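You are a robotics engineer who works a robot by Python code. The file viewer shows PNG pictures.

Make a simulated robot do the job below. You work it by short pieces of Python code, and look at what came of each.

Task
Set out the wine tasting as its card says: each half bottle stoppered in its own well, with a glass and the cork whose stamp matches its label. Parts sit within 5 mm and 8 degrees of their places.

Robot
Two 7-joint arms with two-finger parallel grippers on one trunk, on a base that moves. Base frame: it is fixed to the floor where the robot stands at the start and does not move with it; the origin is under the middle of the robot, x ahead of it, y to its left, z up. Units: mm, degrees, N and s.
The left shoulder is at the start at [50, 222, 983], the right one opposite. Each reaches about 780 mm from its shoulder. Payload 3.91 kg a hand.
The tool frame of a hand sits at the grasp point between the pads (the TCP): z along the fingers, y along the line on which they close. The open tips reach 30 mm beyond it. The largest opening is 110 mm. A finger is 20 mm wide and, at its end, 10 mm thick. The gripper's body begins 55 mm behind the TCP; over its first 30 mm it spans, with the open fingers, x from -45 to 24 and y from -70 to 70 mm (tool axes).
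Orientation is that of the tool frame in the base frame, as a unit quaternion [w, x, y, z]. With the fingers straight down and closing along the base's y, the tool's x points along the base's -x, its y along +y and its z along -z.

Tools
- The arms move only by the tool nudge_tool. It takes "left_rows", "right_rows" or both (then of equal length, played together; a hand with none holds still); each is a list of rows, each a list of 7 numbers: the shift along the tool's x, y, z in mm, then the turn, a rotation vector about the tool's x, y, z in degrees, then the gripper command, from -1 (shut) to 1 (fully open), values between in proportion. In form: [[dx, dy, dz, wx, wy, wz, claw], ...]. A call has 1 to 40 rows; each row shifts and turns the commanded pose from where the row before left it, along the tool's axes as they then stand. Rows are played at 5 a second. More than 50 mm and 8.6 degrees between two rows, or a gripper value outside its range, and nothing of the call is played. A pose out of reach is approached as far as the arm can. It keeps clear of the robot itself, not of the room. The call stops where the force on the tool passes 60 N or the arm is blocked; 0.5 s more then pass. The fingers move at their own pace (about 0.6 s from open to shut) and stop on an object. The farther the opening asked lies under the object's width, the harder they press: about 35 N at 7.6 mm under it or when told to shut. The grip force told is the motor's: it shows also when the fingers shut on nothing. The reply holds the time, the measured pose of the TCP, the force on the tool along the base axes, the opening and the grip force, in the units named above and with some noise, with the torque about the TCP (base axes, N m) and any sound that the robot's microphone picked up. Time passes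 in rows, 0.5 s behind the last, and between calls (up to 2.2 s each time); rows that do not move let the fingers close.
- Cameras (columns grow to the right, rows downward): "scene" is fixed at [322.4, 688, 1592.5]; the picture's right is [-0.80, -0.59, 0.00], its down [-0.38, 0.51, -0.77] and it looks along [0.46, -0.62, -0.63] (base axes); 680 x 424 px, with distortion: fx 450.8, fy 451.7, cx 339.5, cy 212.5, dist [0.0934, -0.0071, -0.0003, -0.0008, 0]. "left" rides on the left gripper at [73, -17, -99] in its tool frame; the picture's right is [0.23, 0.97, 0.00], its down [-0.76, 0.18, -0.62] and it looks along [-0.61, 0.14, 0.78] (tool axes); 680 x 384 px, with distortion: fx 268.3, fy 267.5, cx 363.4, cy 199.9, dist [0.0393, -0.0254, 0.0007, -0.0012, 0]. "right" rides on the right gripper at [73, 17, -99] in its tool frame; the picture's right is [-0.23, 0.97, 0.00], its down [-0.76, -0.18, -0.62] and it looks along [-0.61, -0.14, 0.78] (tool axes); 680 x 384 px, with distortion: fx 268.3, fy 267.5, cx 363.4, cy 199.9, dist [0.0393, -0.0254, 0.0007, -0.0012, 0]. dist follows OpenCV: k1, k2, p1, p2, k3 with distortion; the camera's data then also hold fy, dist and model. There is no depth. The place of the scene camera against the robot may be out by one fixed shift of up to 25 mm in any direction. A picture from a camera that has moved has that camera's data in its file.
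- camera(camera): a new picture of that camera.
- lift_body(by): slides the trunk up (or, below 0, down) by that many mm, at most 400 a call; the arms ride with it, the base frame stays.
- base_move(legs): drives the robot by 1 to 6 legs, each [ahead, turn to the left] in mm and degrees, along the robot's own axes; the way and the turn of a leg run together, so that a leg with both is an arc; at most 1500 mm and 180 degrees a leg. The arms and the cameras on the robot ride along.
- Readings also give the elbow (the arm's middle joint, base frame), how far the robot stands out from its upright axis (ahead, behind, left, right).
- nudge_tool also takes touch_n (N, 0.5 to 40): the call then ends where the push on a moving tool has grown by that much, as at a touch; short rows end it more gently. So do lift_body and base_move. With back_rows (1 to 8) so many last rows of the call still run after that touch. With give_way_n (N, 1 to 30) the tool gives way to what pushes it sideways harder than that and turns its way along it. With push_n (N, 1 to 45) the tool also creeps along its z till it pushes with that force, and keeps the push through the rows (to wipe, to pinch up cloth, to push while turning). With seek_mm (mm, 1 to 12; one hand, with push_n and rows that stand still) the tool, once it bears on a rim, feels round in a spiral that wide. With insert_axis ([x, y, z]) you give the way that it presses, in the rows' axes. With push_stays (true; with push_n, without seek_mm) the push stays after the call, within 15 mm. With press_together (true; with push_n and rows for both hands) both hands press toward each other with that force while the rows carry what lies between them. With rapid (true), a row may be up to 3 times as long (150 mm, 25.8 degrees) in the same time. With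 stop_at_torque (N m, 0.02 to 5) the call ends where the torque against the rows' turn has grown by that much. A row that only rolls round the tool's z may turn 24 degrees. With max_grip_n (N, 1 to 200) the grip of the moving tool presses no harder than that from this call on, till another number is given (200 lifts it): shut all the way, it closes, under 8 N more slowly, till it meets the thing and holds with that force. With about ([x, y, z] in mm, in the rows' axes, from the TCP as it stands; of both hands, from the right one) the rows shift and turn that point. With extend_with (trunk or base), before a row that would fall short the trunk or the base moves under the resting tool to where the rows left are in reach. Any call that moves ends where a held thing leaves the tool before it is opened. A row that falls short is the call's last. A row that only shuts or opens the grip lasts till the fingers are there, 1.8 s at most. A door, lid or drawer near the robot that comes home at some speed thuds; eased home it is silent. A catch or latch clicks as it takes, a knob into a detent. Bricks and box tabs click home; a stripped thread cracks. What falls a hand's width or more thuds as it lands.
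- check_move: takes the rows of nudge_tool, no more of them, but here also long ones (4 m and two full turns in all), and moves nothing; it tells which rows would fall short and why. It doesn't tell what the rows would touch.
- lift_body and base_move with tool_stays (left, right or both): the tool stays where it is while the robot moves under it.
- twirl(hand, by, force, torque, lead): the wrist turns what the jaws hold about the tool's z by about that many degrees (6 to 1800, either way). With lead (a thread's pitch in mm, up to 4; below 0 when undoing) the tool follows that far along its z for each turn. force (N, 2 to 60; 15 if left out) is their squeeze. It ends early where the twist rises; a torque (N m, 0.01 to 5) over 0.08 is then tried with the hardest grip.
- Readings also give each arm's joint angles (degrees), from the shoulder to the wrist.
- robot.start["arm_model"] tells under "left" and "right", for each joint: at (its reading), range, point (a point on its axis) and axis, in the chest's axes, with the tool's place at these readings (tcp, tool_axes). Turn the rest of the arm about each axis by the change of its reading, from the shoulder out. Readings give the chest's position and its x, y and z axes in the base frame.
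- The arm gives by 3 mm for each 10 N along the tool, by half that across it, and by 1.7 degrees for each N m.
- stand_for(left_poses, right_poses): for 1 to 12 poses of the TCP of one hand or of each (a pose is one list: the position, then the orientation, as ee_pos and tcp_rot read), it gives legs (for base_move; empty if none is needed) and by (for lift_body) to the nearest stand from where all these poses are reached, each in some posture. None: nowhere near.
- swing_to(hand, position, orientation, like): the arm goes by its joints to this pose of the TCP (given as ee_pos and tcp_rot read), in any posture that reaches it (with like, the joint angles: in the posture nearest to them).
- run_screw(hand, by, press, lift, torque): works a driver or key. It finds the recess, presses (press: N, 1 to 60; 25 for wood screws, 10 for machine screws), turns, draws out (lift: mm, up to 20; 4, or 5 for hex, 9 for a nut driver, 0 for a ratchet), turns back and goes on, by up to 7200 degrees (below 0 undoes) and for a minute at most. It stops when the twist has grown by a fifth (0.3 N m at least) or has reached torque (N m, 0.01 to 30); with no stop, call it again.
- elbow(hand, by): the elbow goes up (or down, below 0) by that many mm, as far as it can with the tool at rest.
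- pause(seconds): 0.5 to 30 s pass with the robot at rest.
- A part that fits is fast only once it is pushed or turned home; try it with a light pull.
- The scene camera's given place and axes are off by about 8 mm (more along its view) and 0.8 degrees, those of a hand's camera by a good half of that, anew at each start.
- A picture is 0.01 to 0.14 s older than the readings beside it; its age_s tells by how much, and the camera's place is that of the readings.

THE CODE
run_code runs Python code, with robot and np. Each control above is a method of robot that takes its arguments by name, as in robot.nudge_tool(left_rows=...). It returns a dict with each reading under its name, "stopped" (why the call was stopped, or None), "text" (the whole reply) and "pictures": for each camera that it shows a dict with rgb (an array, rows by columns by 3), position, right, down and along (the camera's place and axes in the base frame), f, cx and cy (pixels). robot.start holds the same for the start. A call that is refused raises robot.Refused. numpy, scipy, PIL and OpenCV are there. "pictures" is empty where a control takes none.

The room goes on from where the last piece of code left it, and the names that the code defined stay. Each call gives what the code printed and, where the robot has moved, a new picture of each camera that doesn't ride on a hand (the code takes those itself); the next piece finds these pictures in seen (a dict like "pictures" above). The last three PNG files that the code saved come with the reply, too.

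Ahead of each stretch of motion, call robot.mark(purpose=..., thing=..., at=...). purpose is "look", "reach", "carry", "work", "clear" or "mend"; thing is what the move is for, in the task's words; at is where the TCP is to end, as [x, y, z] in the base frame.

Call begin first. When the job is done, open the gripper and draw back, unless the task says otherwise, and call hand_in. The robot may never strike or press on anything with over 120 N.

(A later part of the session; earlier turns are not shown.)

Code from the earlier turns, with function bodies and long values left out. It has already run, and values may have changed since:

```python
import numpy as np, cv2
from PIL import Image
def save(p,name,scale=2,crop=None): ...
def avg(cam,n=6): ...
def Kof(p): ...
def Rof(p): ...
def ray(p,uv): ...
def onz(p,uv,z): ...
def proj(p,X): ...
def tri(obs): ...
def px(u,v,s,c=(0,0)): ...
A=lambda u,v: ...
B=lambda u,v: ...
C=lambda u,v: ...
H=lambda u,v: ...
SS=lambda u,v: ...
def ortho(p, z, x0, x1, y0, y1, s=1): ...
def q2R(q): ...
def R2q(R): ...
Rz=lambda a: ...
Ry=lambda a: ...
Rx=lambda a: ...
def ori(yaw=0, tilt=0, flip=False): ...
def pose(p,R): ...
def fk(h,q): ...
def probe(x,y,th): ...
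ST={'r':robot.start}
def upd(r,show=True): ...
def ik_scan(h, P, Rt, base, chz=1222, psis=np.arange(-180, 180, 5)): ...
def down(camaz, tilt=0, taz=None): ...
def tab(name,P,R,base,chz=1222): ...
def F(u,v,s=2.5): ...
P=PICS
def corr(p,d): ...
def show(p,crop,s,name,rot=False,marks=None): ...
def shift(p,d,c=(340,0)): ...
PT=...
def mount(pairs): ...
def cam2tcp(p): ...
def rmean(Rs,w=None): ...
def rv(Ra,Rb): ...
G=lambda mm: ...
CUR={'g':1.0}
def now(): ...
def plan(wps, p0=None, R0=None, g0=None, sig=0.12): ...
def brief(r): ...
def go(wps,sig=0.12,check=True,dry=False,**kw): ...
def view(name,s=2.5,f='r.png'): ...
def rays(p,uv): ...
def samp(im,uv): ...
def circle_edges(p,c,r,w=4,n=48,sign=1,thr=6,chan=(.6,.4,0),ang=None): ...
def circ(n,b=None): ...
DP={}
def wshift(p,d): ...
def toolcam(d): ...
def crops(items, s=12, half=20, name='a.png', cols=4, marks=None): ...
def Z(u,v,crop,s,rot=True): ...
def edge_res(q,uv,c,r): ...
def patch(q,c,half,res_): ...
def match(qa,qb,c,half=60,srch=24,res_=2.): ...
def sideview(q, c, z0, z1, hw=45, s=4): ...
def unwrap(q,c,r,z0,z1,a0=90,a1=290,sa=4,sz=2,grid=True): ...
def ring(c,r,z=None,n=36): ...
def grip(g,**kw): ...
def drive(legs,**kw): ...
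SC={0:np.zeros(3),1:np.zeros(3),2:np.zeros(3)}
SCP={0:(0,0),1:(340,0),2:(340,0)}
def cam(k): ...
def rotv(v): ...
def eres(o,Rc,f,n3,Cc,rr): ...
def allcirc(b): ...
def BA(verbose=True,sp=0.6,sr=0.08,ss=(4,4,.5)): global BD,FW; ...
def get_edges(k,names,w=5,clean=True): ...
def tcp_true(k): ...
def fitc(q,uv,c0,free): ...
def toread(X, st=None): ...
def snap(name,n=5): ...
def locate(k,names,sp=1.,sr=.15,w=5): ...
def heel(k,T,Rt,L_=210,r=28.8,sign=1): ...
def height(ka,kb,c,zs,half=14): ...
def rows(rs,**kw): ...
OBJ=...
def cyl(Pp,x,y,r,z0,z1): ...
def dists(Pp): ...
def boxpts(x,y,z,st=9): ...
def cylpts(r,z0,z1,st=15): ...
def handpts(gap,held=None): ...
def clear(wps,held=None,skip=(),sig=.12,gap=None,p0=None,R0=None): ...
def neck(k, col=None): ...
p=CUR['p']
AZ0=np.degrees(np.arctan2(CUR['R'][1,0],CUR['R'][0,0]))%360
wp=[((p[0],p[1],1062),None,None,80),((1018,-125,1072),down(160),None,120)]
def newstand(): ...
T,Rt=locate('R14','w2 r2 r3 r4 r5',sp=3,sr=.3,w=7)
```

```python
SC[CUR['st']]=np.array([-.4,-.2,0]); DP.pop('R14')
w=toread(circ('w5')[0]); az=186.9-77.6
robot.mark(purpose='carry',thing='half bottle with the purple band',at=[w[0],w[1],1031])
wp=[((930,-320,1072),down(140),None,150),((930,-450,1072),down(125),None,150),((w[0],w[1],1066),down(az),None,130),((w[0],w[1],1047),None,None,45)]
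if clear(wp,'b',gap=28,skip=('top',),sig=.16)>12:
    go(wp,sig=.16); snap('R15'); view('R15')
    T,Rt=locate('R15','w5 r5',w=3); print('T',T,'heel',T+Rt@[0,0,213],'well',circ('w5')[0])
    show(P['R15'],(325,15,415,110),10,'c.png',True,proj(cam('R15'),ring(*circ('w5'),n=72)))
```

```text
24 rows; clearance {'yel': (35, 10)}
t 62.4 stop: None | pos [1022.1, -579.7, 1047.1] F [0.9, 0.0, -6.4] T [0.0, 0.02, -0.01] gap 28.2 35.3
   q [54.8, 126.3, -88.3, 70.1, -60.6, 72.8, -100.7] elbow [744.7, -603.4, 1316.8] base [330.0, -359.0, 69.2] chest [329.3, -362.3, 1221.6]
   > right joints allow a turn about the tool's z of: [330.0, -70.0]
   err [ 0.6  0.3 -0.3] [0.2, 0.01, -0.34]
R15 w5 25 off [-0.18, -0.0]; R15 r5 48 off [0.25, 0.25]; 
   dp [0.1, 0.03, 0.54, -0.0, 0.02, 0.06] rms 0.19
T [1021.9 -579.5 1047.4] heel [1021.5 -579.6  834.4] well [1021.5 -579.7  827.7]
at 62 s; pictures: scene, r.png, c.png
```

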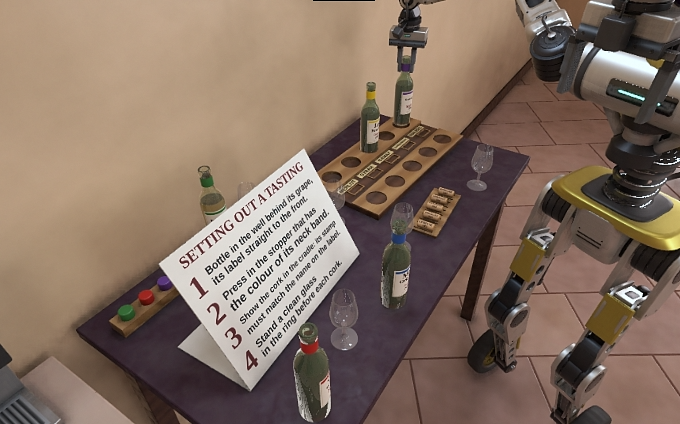

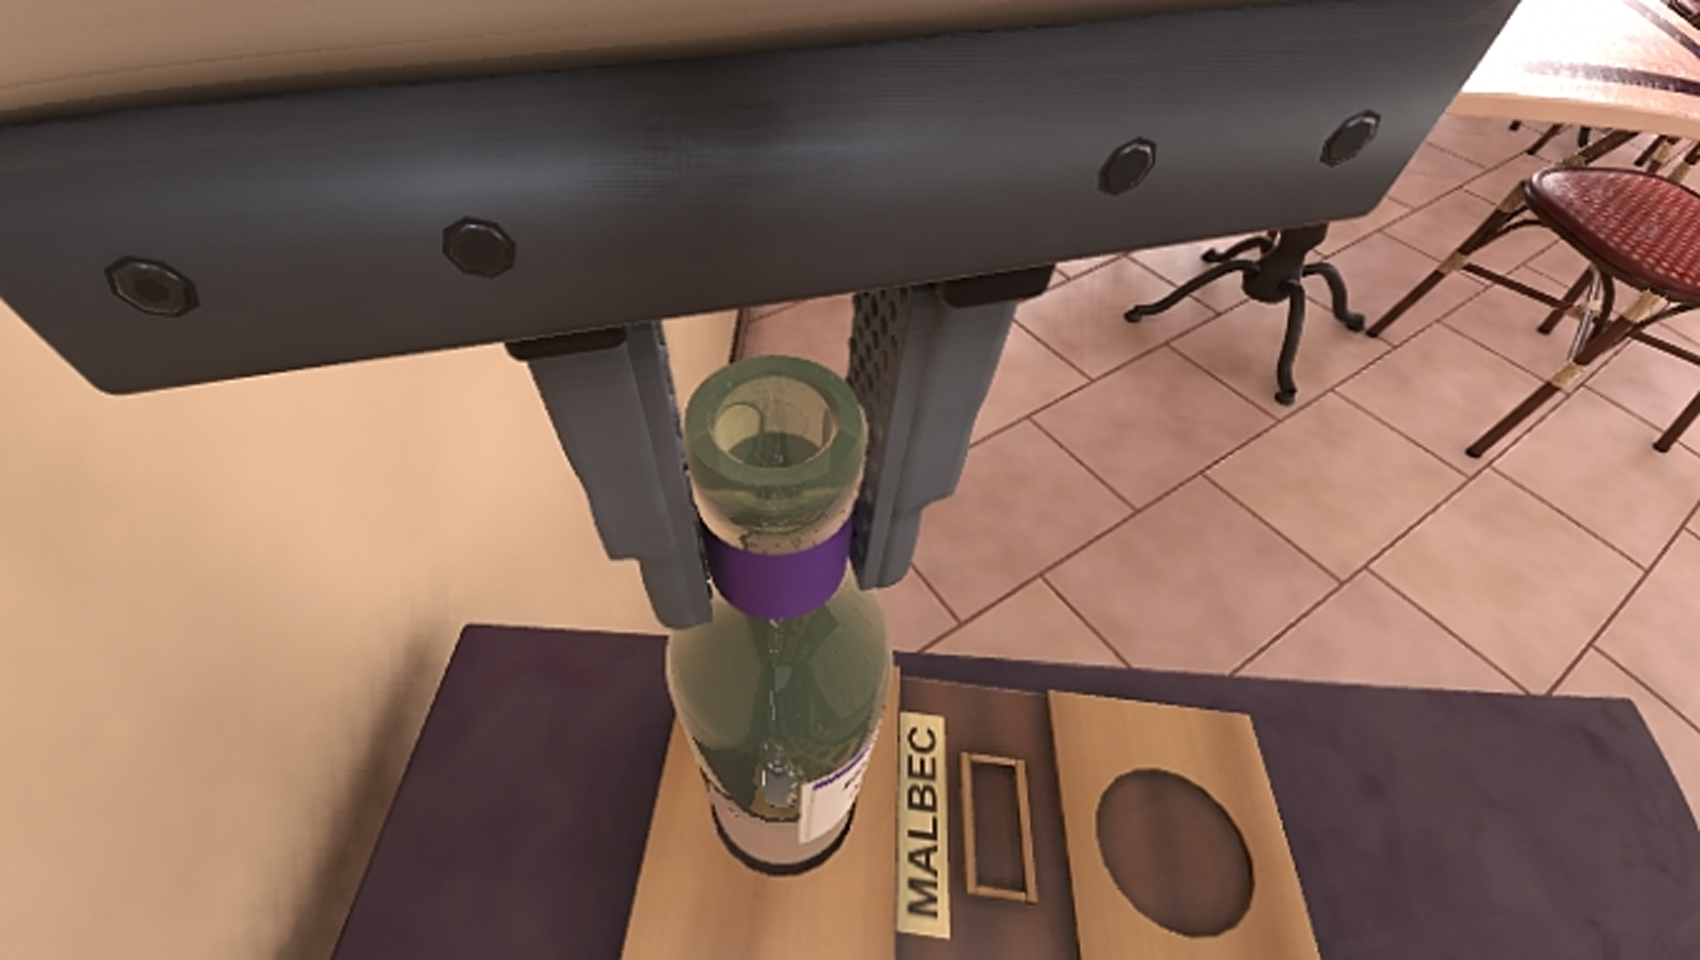

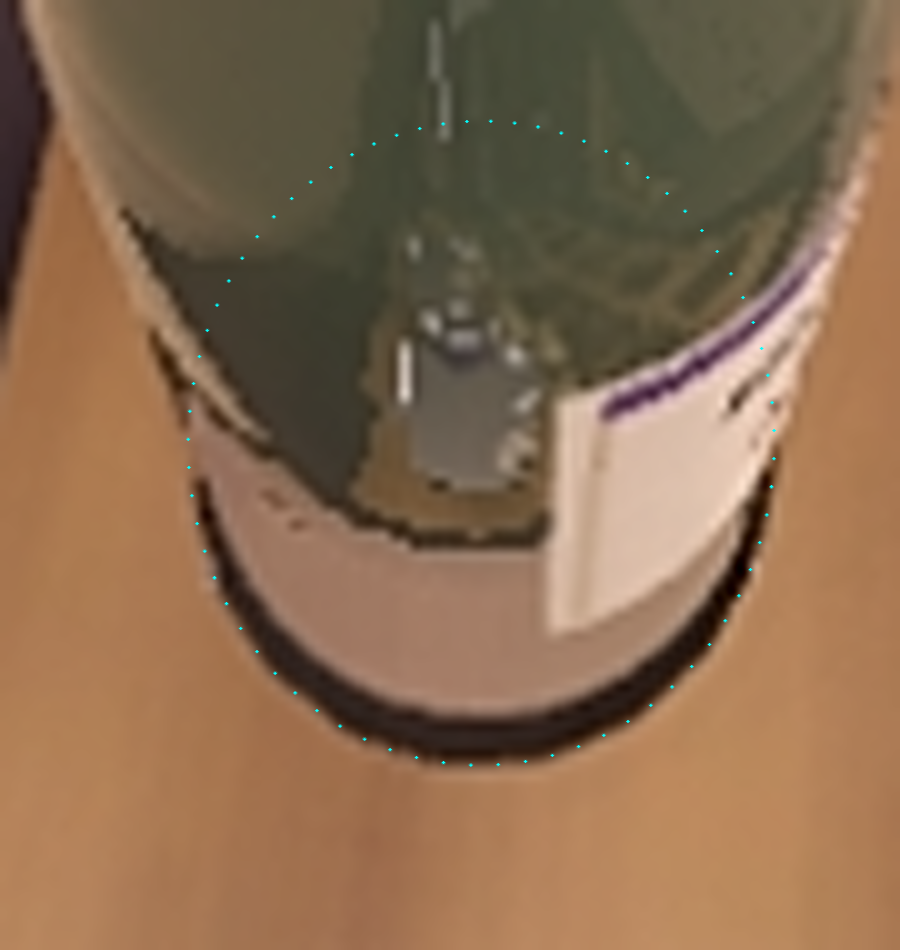

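```python
h,rms,n=heel('R15',T,Rt,L_=213,sign=-1); print(h,rms,n)
def setdown(dxy,zend=1029.5,og=56):
    p=CUR['p']+[dxy[0],dxy[1],0]
    r=go([((p[0],p[1],CUR['p'][2]-4),None,None,22),((p[0],p[1],zend),None,None,20)],touch_n=9)
    return r
d=circ('w5')[0]-(T+Rt@h); print(d)
assert np.hypot(*d[:2])<2.5
r=setdown(d[:2]*.8)
if r['right_ee_pos'][2]<1034:
    robot.mark(purpose='clear',thing='half bottle with the purple band',at=[990,-540,1040])
    grip(G(56)); snap('R16'); view('R16'); OBJ['pur']=['b',*circ('w5')[0][:2],818]
```

```text
[ -0.6  -0.4 210. ] 0.12213463715635384 32
[ 0.2  0.7 -9.7]
t 64.1 stop: None | pos [1021.9, -577.7, 1031.6] F [0.3, 0.1, -2.5] T [0.04, 0.01, -0.02] gap 28.2 35.1
   q [55.9, 125.3, -91.0, 70.2, -60.4, 70.5, -100.7] elbow [747.7, -602.3, 1310.0] base [330.0, -359.0, 69.2] chest [328.9, -362.2, 1221.6]
   > right joints allow a turn about the tool's z of: [330.0, -70.0]
   err [0.1 0.4 2. ] [-0.01, 0.06, -0.21]
t 64.7 stop: None | pos [1021.8, -578.7, 1032.2] F [-0.1, 0.4, 0.1] T [0.01, 0.01, -0.02] gap 56.1 0.1
   q [55.9, 125.1, -91.2, 70.0, -60.3, 70.4, -100.3] elbow [748.2, -601.7, 1308.4] base [330.0, -359.0, 69.2] chest [328.8, -362.1, 1221.6]
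   > left_mean force: [-0.15, -0.37, 0.22]
   > right_mean force: [-0.14, -0.08, -0.72]
   > right joints allow a turn about the tool's z of: [330.0, -70.0]
   d [-0.3  0.3  1.2] [-0.07, 0.06, 0.48]
at 65 s; pictures: scene, r.png
```

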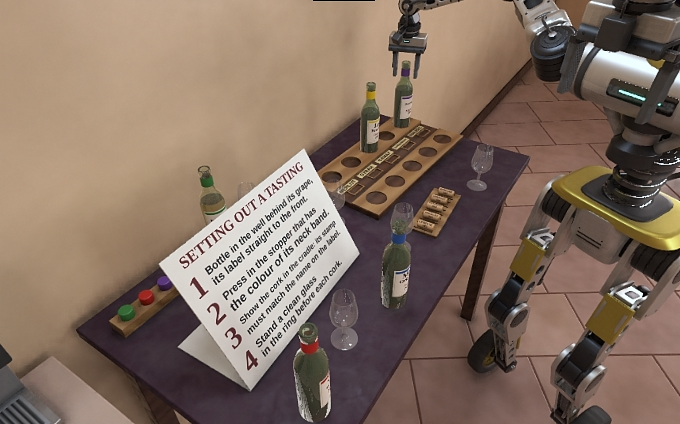

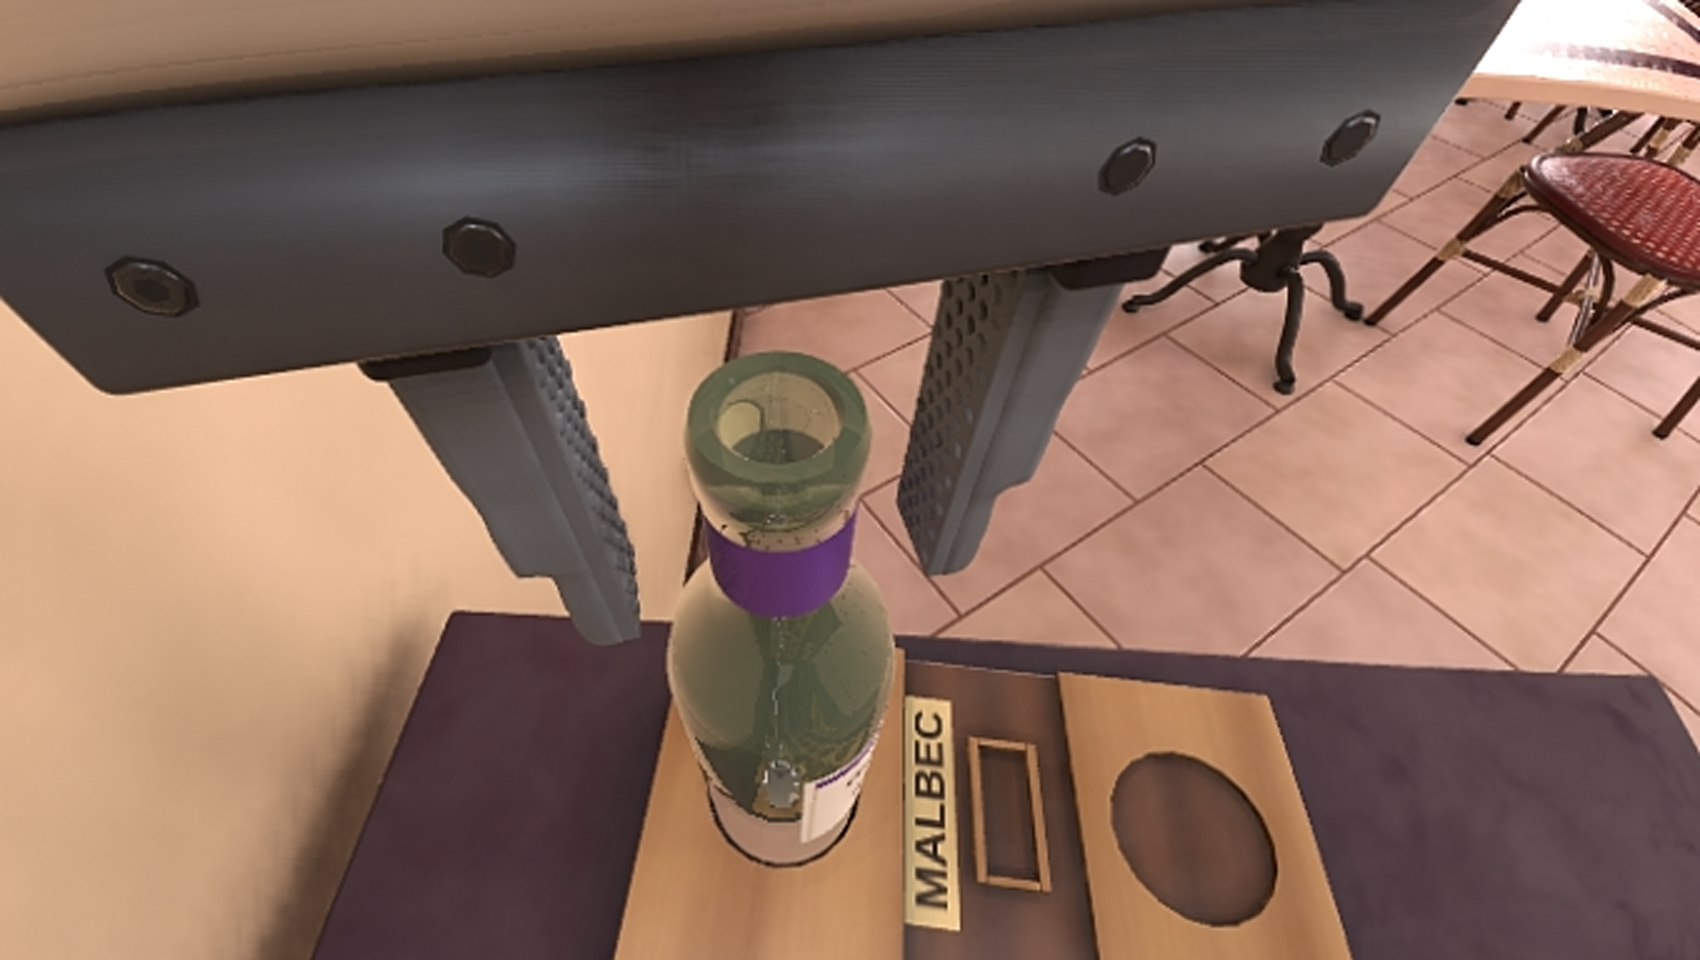

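```python
c=toread(PT['blue']); robot.mark(purpose='reach',thing='half bottle with the blue band',at=[c[0],c[1],1011])
wp=[((1003,-525,1050),None,None,110),((900,-380,1078),down(125),None,200),((c[0],c[1],1076),down(160),None,210),((c[0],c[1],1011),None,None,85)]
if clear(wp,sig=.16)>7:
    go(wp,sig=.16); snap('R17'); view('R17')
    im=np.hstack([cv2.resize(P[k]['rgb'][30:250,315:420][::-1,::-1],None,fx=5,fy=5,interpolation=cv2.INTER_CUBIC) for k in ('R7','R17')])
    Image.fromarray(im).save('a.png')
```

```text
28 rows; clearance {'yel': (40, 6), 'blue': (12, 23), 'pur': (12, 1)}
t 70.8 stop: None | pos [641.5, 92.8, 1008.4] F [0.0, 0.0, 0.3] T [0.01, 0.0, -0.02] gap 56.1 0.1
   q [79.4, 24.4, -77.2, 72.9, -101.6, 95.4, -43.8] elbow [750.7, -168.8, 1177.5] base [330.0, -359.0, 69.2] chest [329.9, -362.4, 1224.7]
   > right joints allow a turn about the tool's z of: [220.0, -130.0]
   err [-0.5  1.5 -2.2] [0.27, -0.17, 0.02]
at 71 s; pictures: scene, r.png, a.png
```

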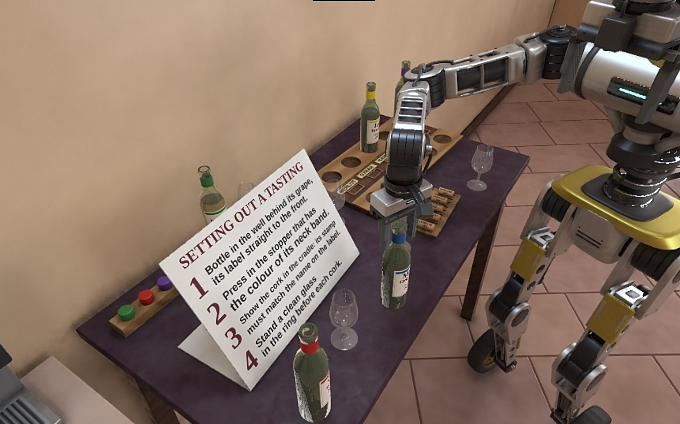

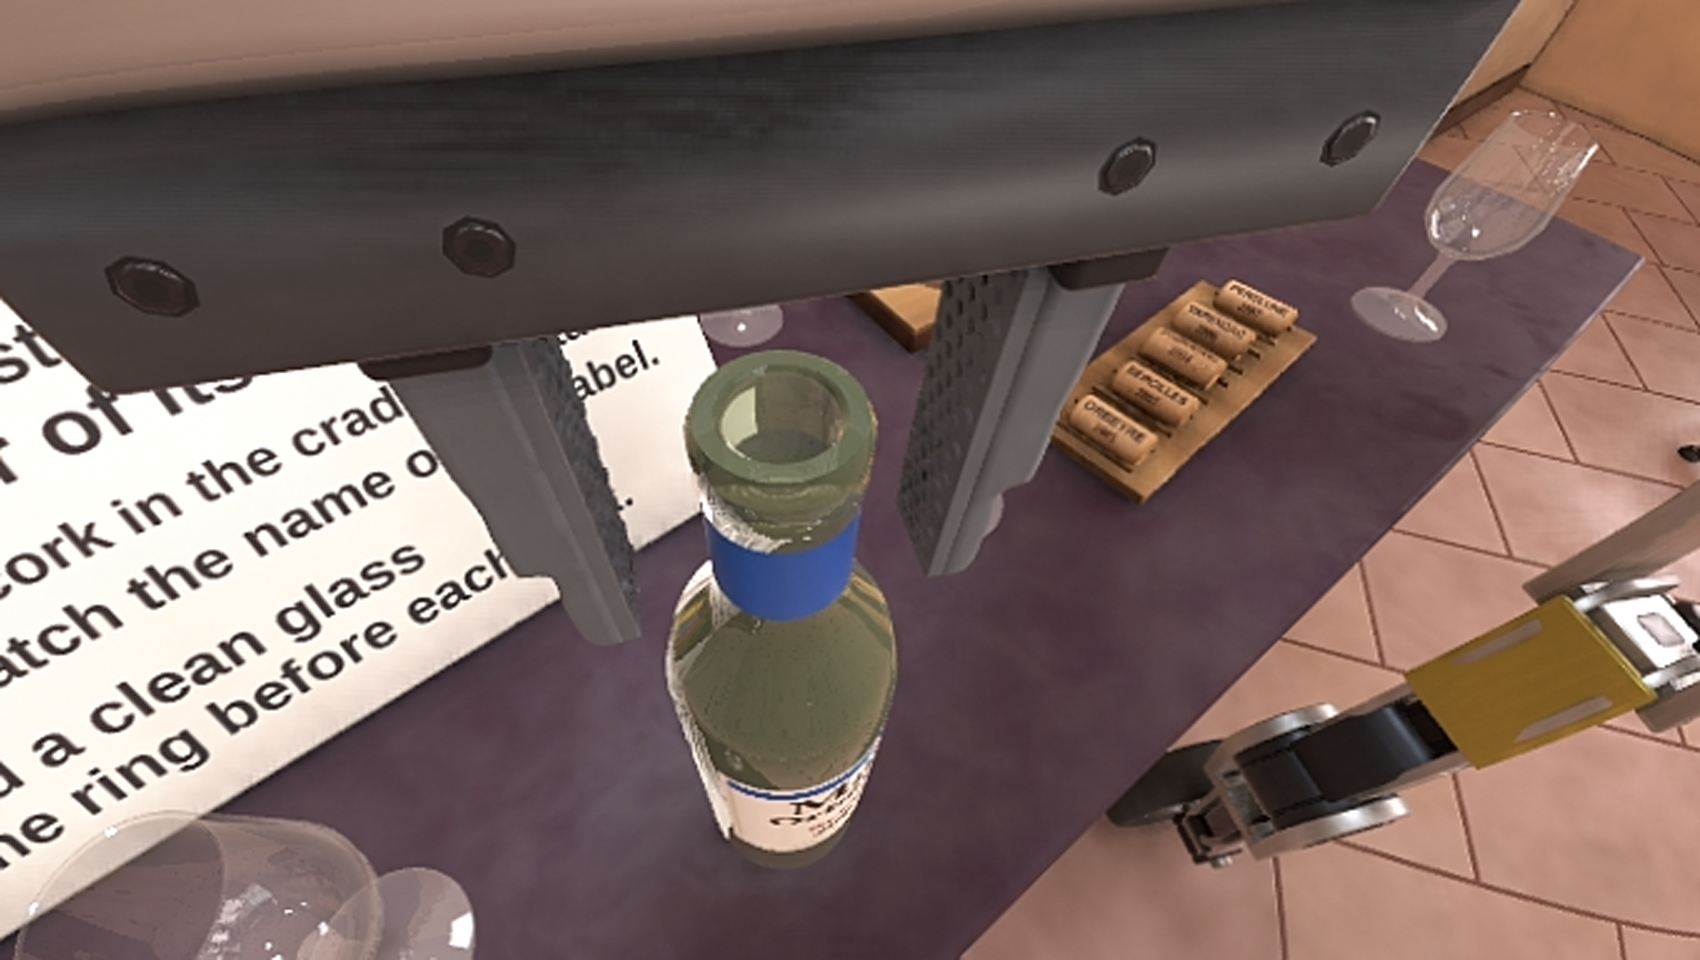

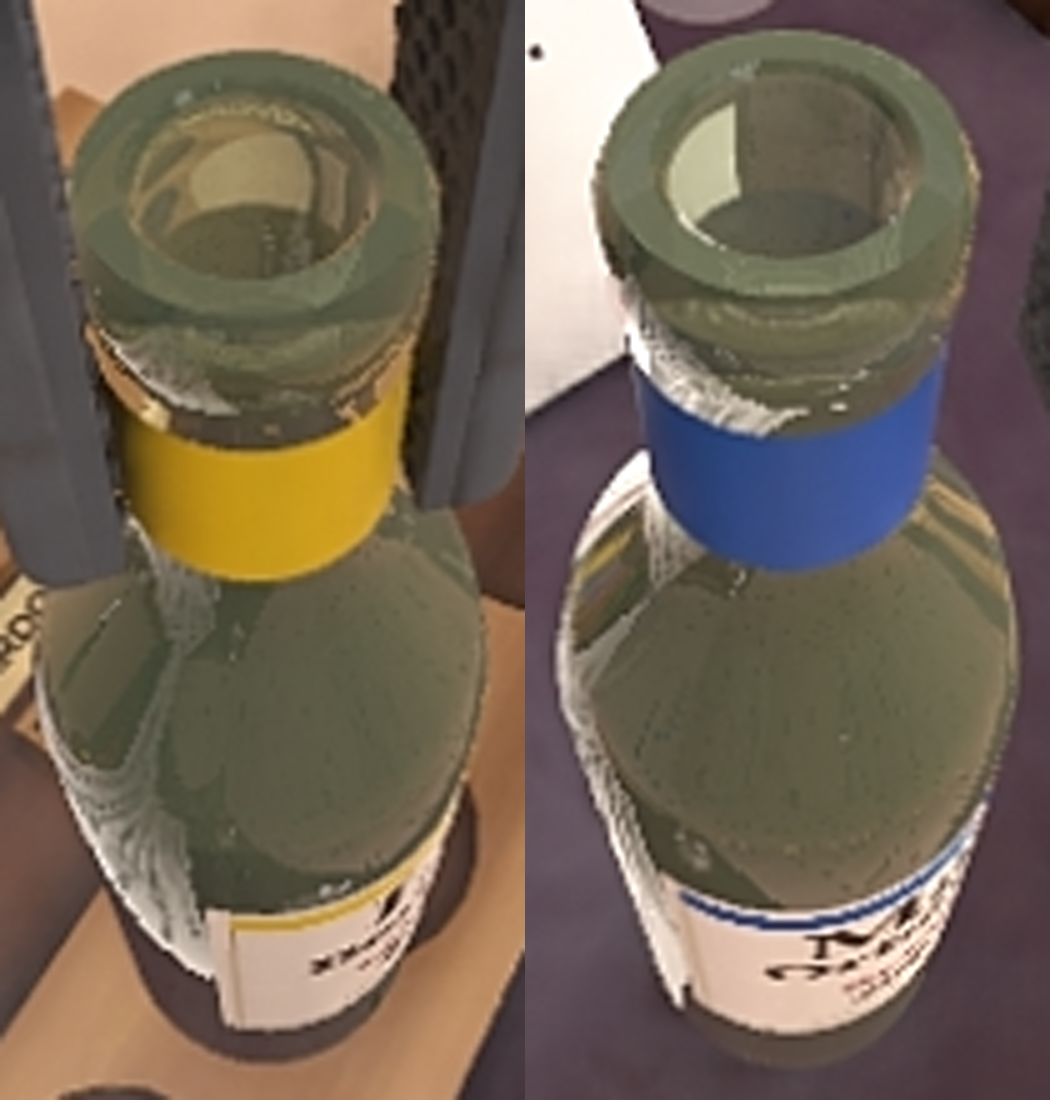

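```python
T,Rt=tcp_true('R17'); cp=T+Rt@[0,-.8,0]; print(cp,PT['blue'])
Image.fromarray(unwrap(cam('R17'),cp,29.1,825,935,80,220,sa=5,sz=5)).save('b.png')
show(P['R17'],(140,170,280,280),10,'c.png',True)
rows([[0,-.5,-2.2,0,0,0,G(45)],[0,0,0,0,0,0,-1]])
AZ0=np.degrees(np.arctan2(CUR['R'][1,0],CUR['R'][0,0]))%360; az=AZ0-(185.5-179.7); print(az)
w=toread(circ('w2')[0]); p=CUR['p']; OBJ.pop('blue')
robot.mark(purpose='carry',thing='half bottle with the blue band',at=[w[0],w[1],1031])
wp=[((p[0],p[1],1060),None,None,90),((655,70,1172),None,None,140),((830,-120,1172),None,None,160),((w[0]-25,w[1]+25,1090),down(az),None,150),((w[0],w[1],1066),None,None,80),((w[0],w[1],1047),None,None,45)]
if clear(wp,'b',gap=28,skip=('top',),sig=.16)>12:
    go(wp,sig=.16); snap('R18'); view('R18')
    T,Rt=locate('R18','w2 r3 r4',w=3); print('T',T,'heel',T+Rt@[0,0,213],'well',circ('w2')[0])
    show(P['R18'],(325,15,415,110),10,'d.png',True,proj(cam('R18'),ring(*circ('w2'),n=72)))
```

```text
[ 640.6   90.9 1009.9] [ 641.1   90.9 1023.4]
t 72.3 stop: None | pos [642.5, 92.2, 1011.1] F [0.1, -0.6, -0.9] T [0.06, 0.0, -0.03] gap 28.6 35.3
   q [79.6, 24.7, -77.2, 73.3, -101.6, 95.6, -43.6] elbow [749.0, -173.8, 1178.6] base [330.0, -359.0, 69.2] chest [330.2, -362.0, 1224.7]
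   > right joints allow a turn about the tool's z of: [220.0, -130.0]
154.16324982618013
31 rows; clearance {'yel': (42, 28), 'g2': (30, 13)}
t 79.3 stop: None | pos [1023.0, -279.8, 1044.2] F [-0.9, 0.4, -5.6] T [0.01, 0.01, -0.01] gap 28.6 34.3
   q [91.5, 94.1, -88.8, 77.8, -90.5, 92.2, -100.9] elbow [835.0, -499.0, 1225.4] base [330.0, -359.0, 69.2] chest [330.2, -362.2, 1222.0]
   > right joints allow a turn about the tool's z of: [270.0, -70.0]
   err [-0.6 -0.9 -1.9] [-0.32, 0.17, 0.22]
R18 w2 24 off [-0.53, 0.24]; R18 r3 19 off [-0.59, -1.26]; R18 r4 48 off [-0.94, -1.95]; 
   dp [0.21, -0.83, -1.61, 0.13, -0.09, -0.15] rms 0.22
T [1022.8 -280.9 1044.4] heel [1023.1 -279.8  831.4] well [1022.8 -279.7  827.7]
at 79 s; pictures: scene, c.png, r.png, d.png
```

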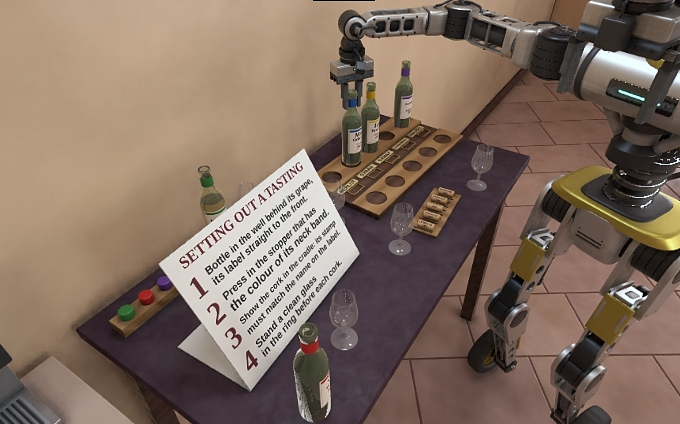

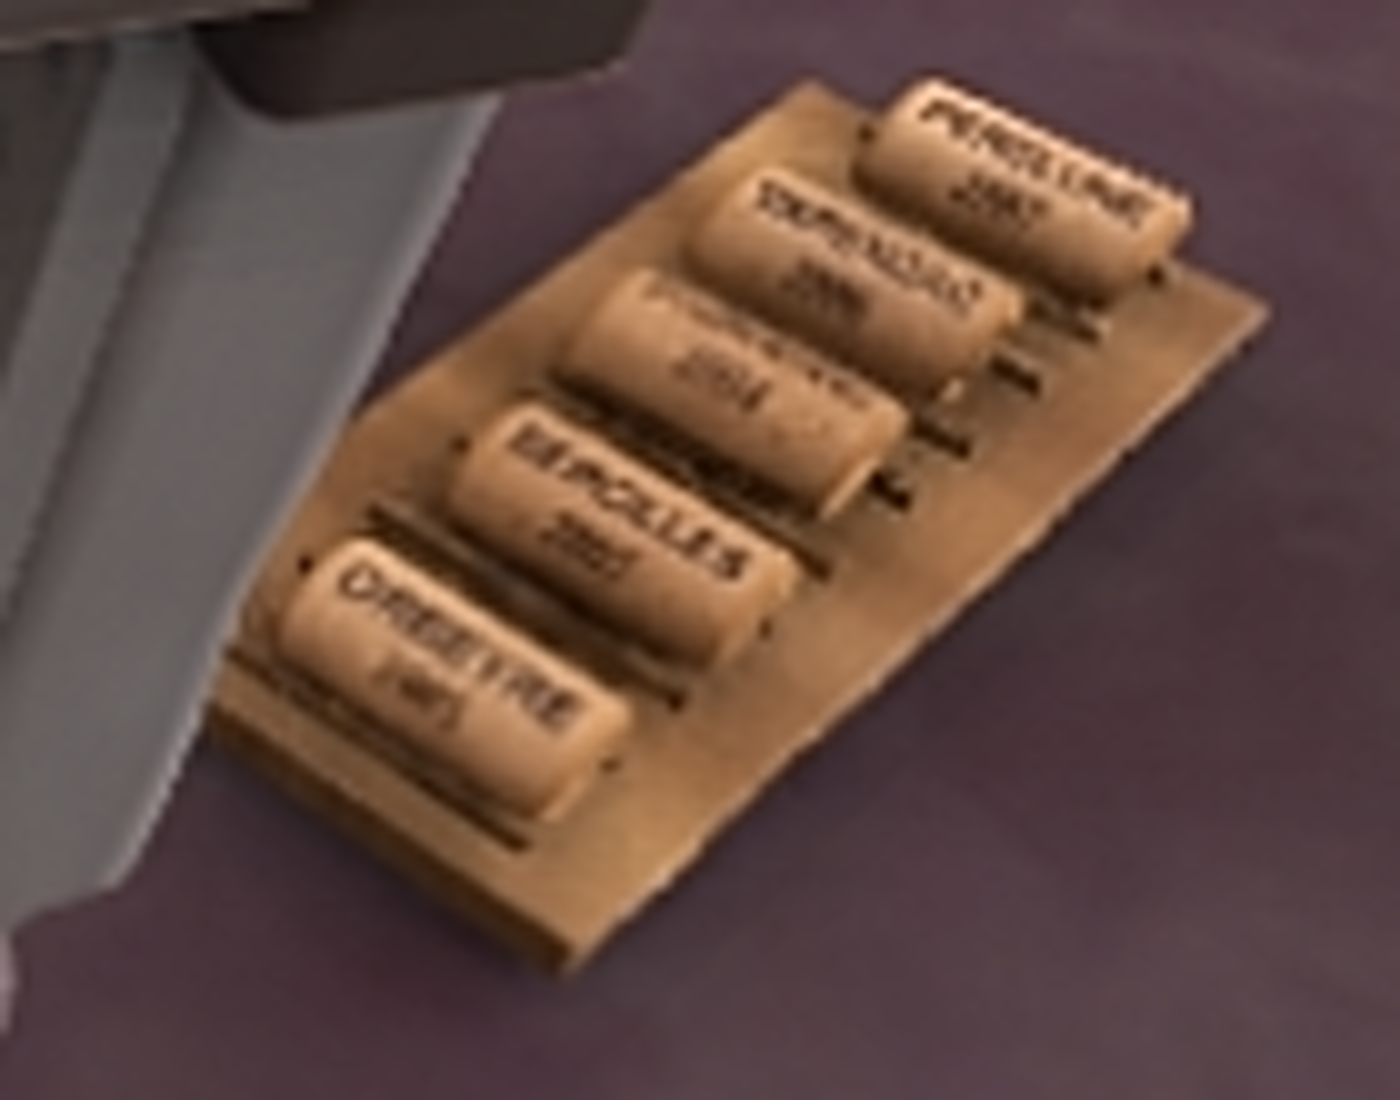

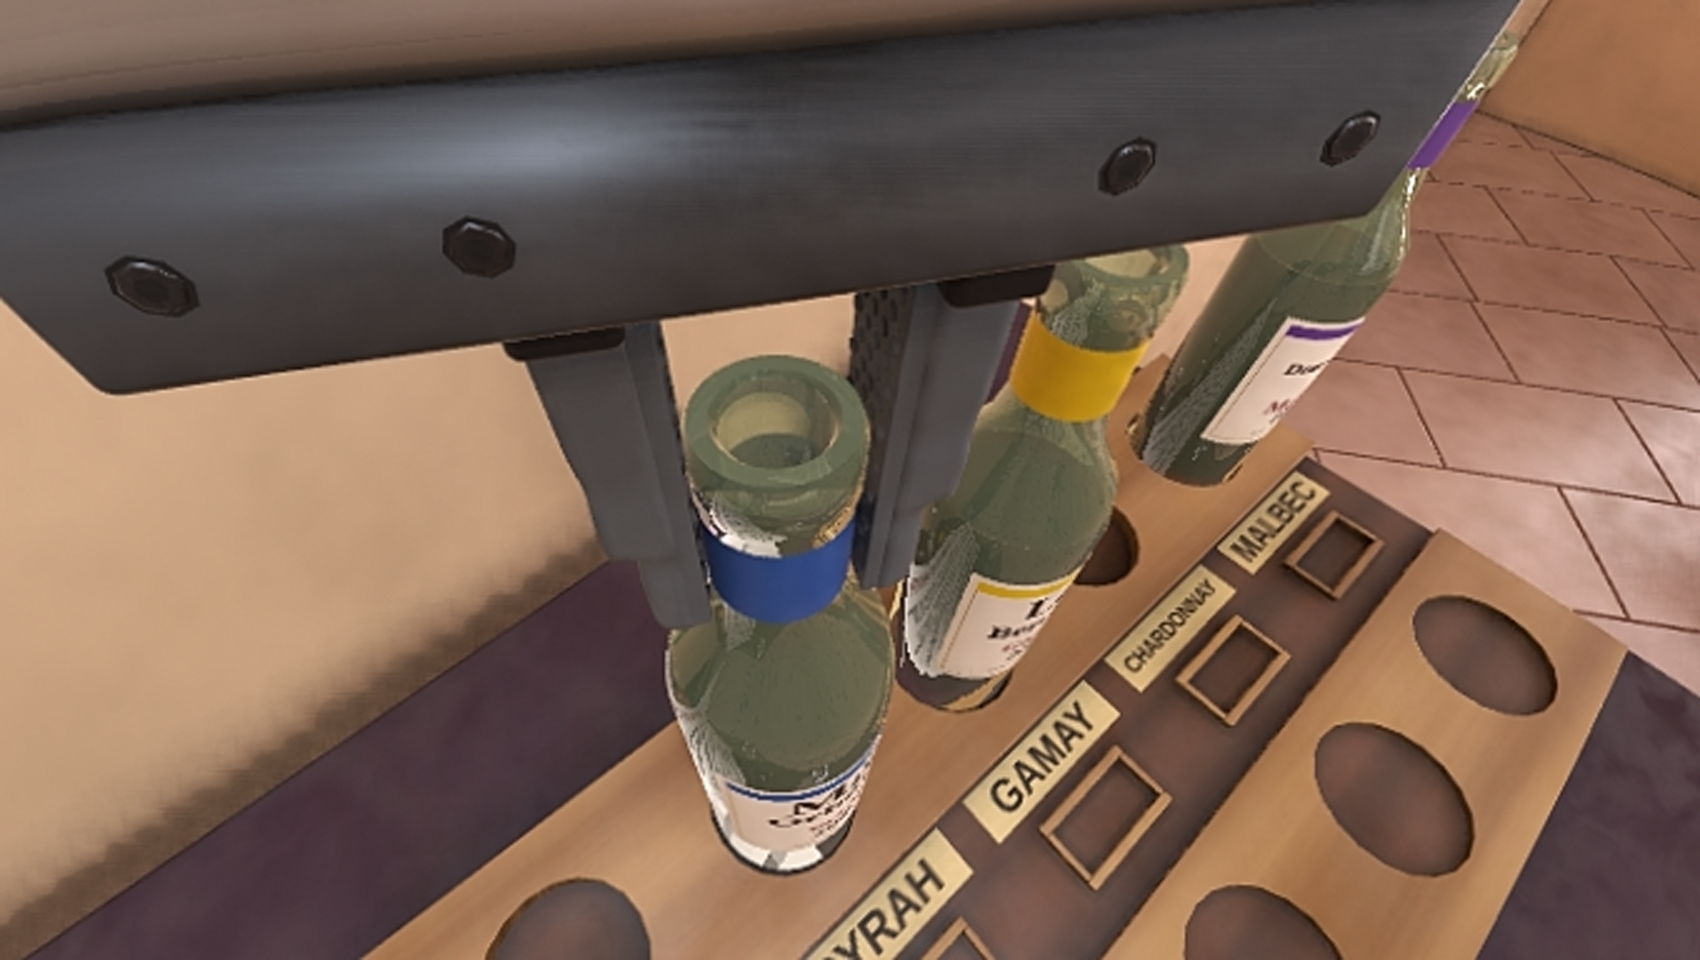

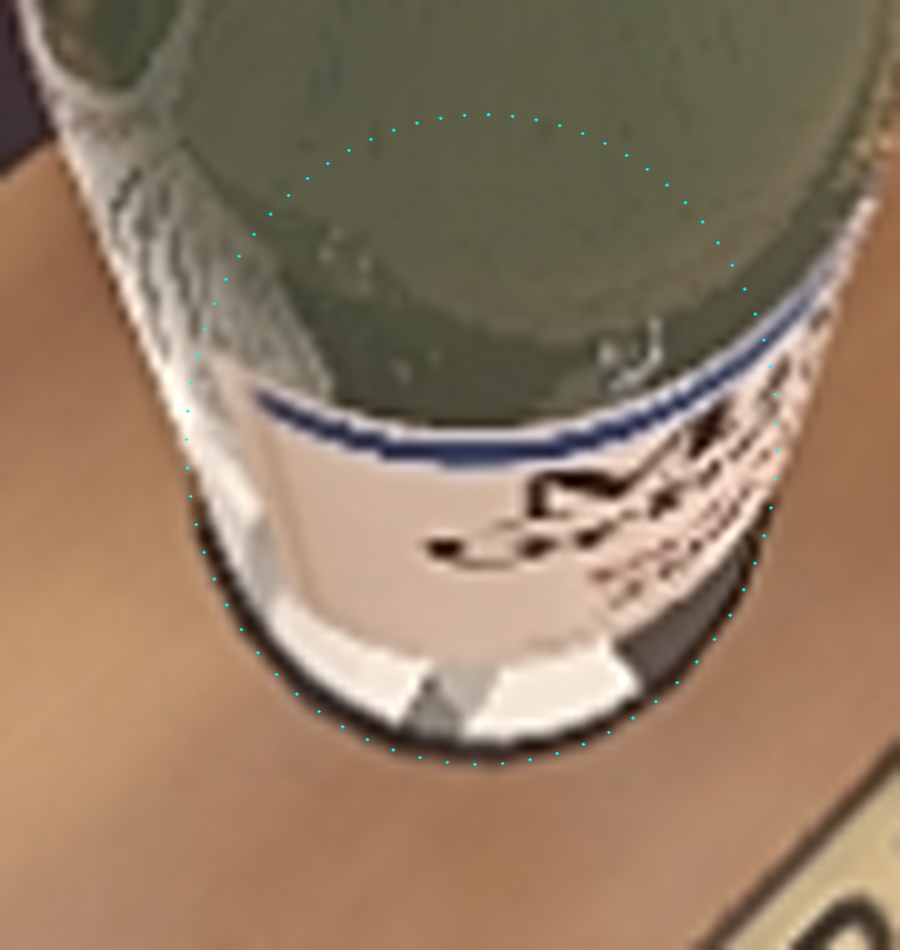

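```python
h,rms,n=heel('R18',T,Rt,L_=213,sign=-1); print(h,rms,n)
d=circ('w2')[0]-(T+Rt@h); print(d)
assert np.hypot(*d[:2])<2.5
r=setdown(d[:2]*.6,zend=1030)
if r['right_ee_pos'][2]<1034:
    robot.mark(purpose='clear',thing='half bottle with the blue band',at=[975,-255,1060])
    grip(G(56)); snap('R19'); OBJ['blue']=['b',*circ('w2')[0][:2],818]
    T,Rt=locate('R19','r3 r4 r5',w=4)
    Image.fromarray(np.vstack([unwrap(cam('R19'),circ(w_)[0],29.1,845,955,70,230,sa=6,sz=3) for w_ in ('w2','w3','w5')])).save('b.png')
    view('R19')
```

```text
[  0.8   0.2 210. ] 1.1376377725380193 30
[ 0.4 -0.4 -6.8]
t 81.1 stop: None | pos [1023.2, -279.4, 1030.8] F [0.2, 1.2, -1.1] T [0.0, -0.14, 0.03] gap 28.6 35.3
   q [89.9, 94.0, -90.1, 77.7, -89.8, 89.6, -101.0] elbow [835.2, -500.4, 1224.2] base [330.0, -359.0, 69.2] chest [329.8, -362.1, 1222.0]
   > right joints allow a turn about the tool's z of: [270.0, -70.0]
   err [-0.   1.   1.5] [-0.21, 0.0, 0.05]
t 82.1 stop: None | pos [1023.5, -279.6, 1030.9] F [0.3, -1.1, 0.0] T [0.02, -0.01, 0.0] gap 55.5 0.0
   q [89.8, 93.9, -90.0, 77.5, -89.7, 89.6, -101.1] elbow [835.2, -500.4, 1224.2] base [330.0, -359.0, 69.2] chest [329.7, -362.3, 1222.0]
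   > left_mean force: [0.06, -0.09, 0.0]
   > right_mean force: [-0.05, 0.0, -1.65]
   > right joints allow a turn about the tool's z of: [270.0, -70.0]
   d [0.3 0.3 0.8] [-0.1, 0.09, 0.02]
R19 r3 20 off [0.18, 0.27]; R19 r4 48 off [-0.07, 0.09]; R19 r5 48 off [-0.36, -0.38]; 
   dp [-0.25, -0.78, -0.34, 0.08, 0.05, 0.1] rms 0.16
at 82 s; pictures: scene, b.png, r.png
```

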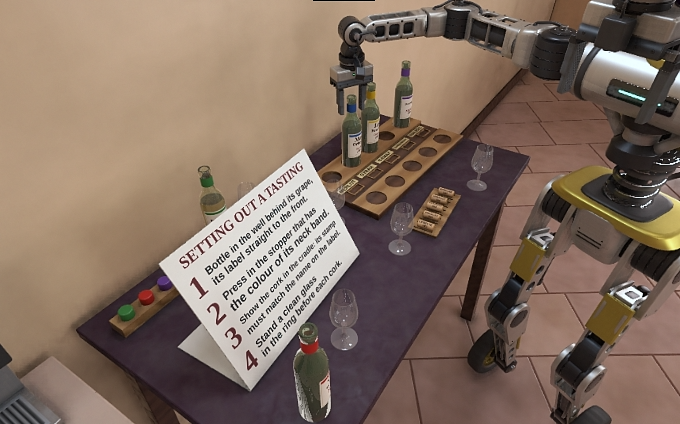

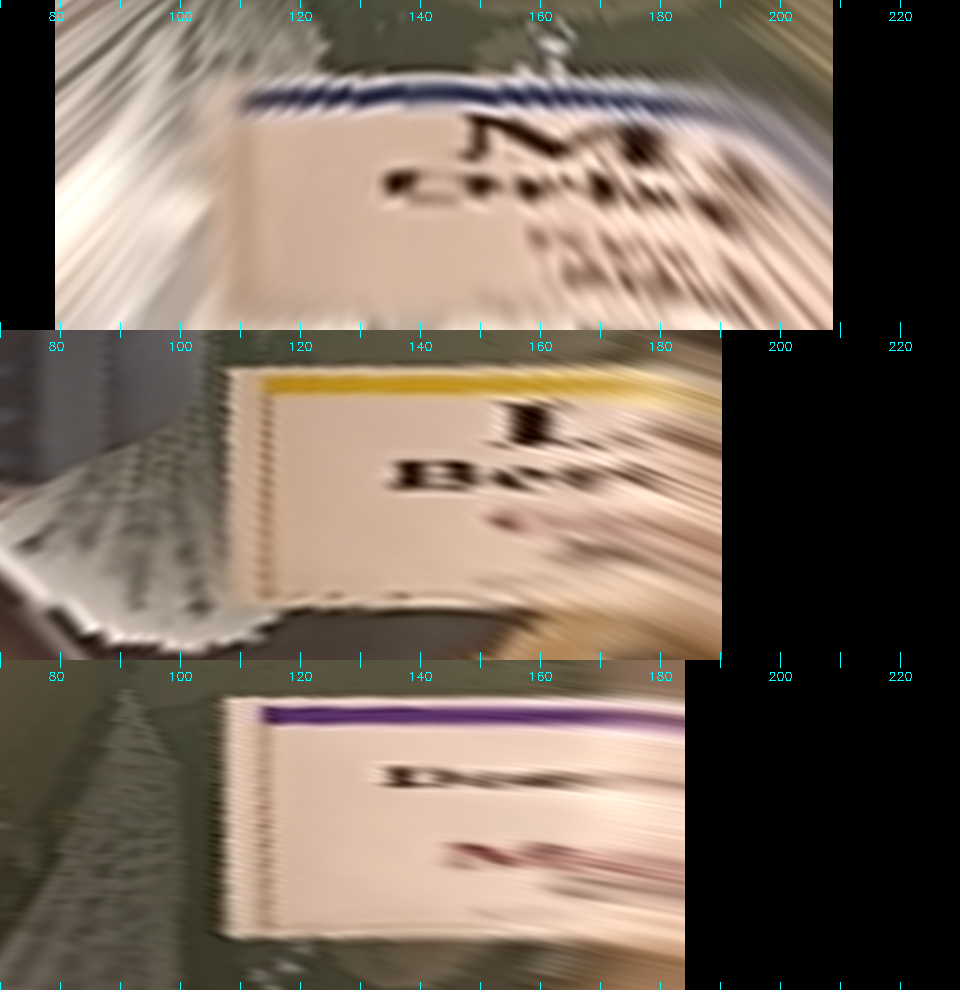

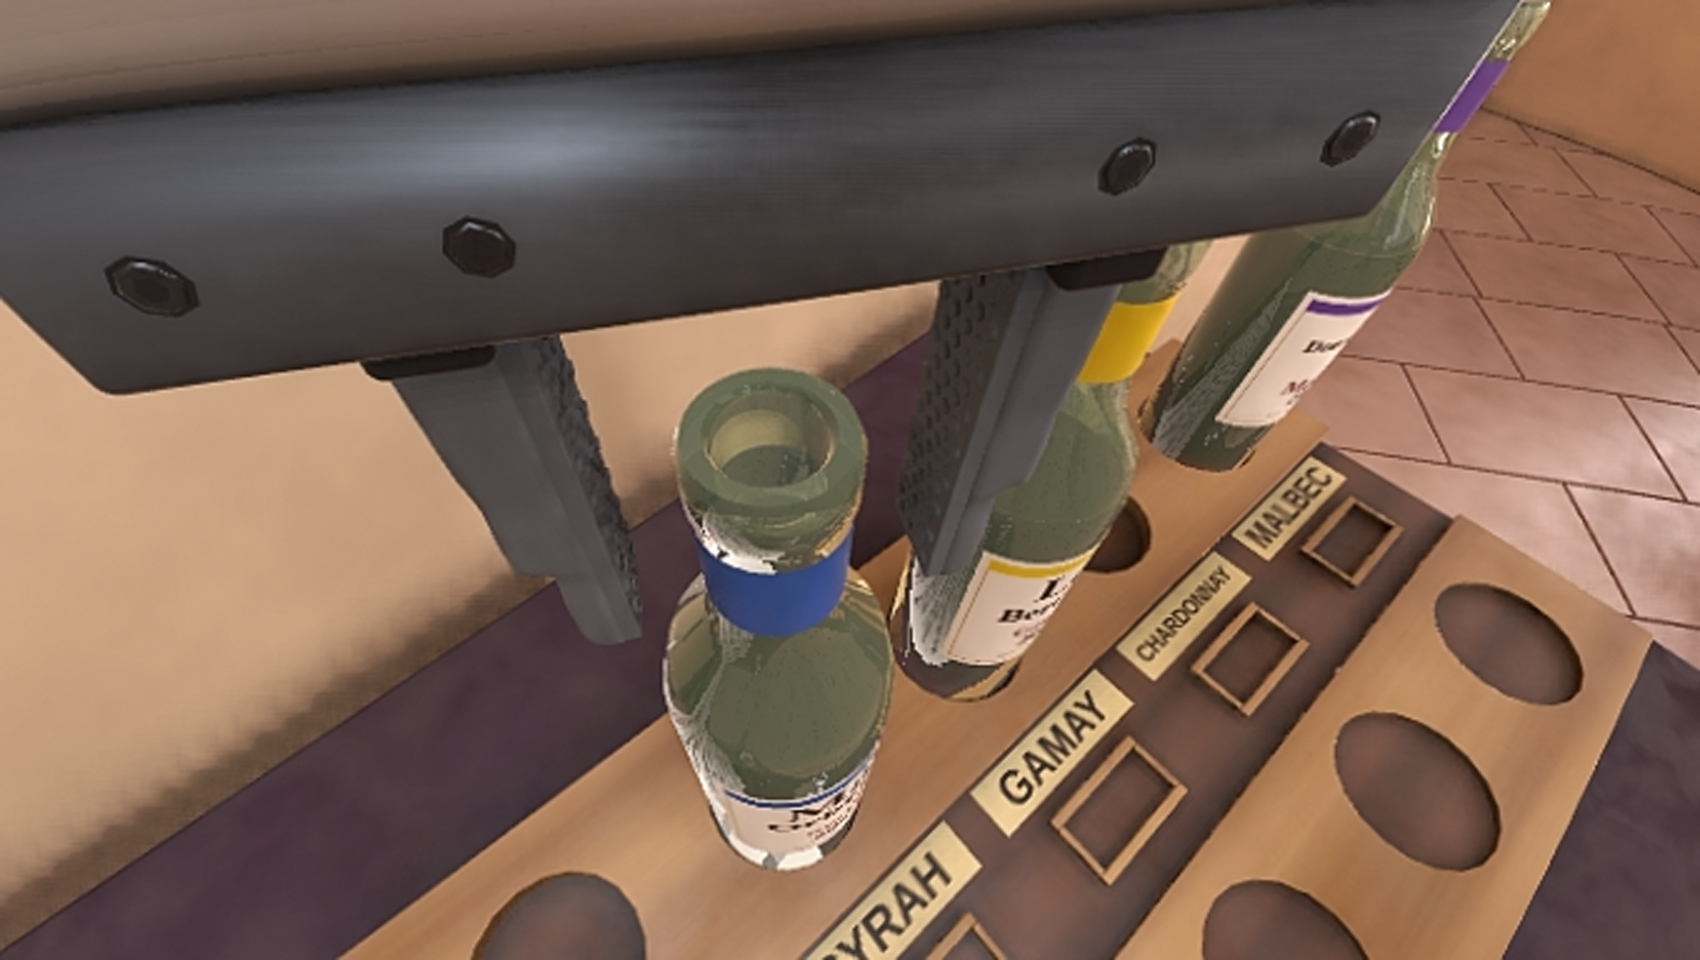

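```python
snap('R20'); T,Rt=locate('R20','r3 r4 r5',w=4); print(T,Rt[:,2].round(4).tolist())
im=np.hstack([cv2.resize(P[k]['rgb'][25:250,315:420][::-1,::-1],None,fx=4,fy=4,interpolation=cv2.INTER_CUBIC) for k in ('R16','R18','R19','R20')])
Image.fromarray(im).save('a.png')
show(P['R20'],(325,15,415,110),10,'d.png',True,proj(cam('R20'),ring(*circ('w2'),n=72)))
S1=avg('scene',6); P['S1']=S1
Image.fromarray(np.hstack([sideview(cam('S1'),circ(w_)[0],800,1070) for w_ in ('w2','w3','w5')])).save('b.png')
```

```text
R20 r3 20 off [0.18, 0.27]; R20 r4 48 off [-0.07, 0.1]; R20 r5 48 off [-0.35, -0.38]; 
   dp [-0.25, -0.79, -0.34, 0.08, 0.05, 0.1] rms 0.16
[1022.6 -280.4 1030.6] [-0.0005, 0.007, -1.0]
at 82 s; pictures: a.png, d.png, b.png
```

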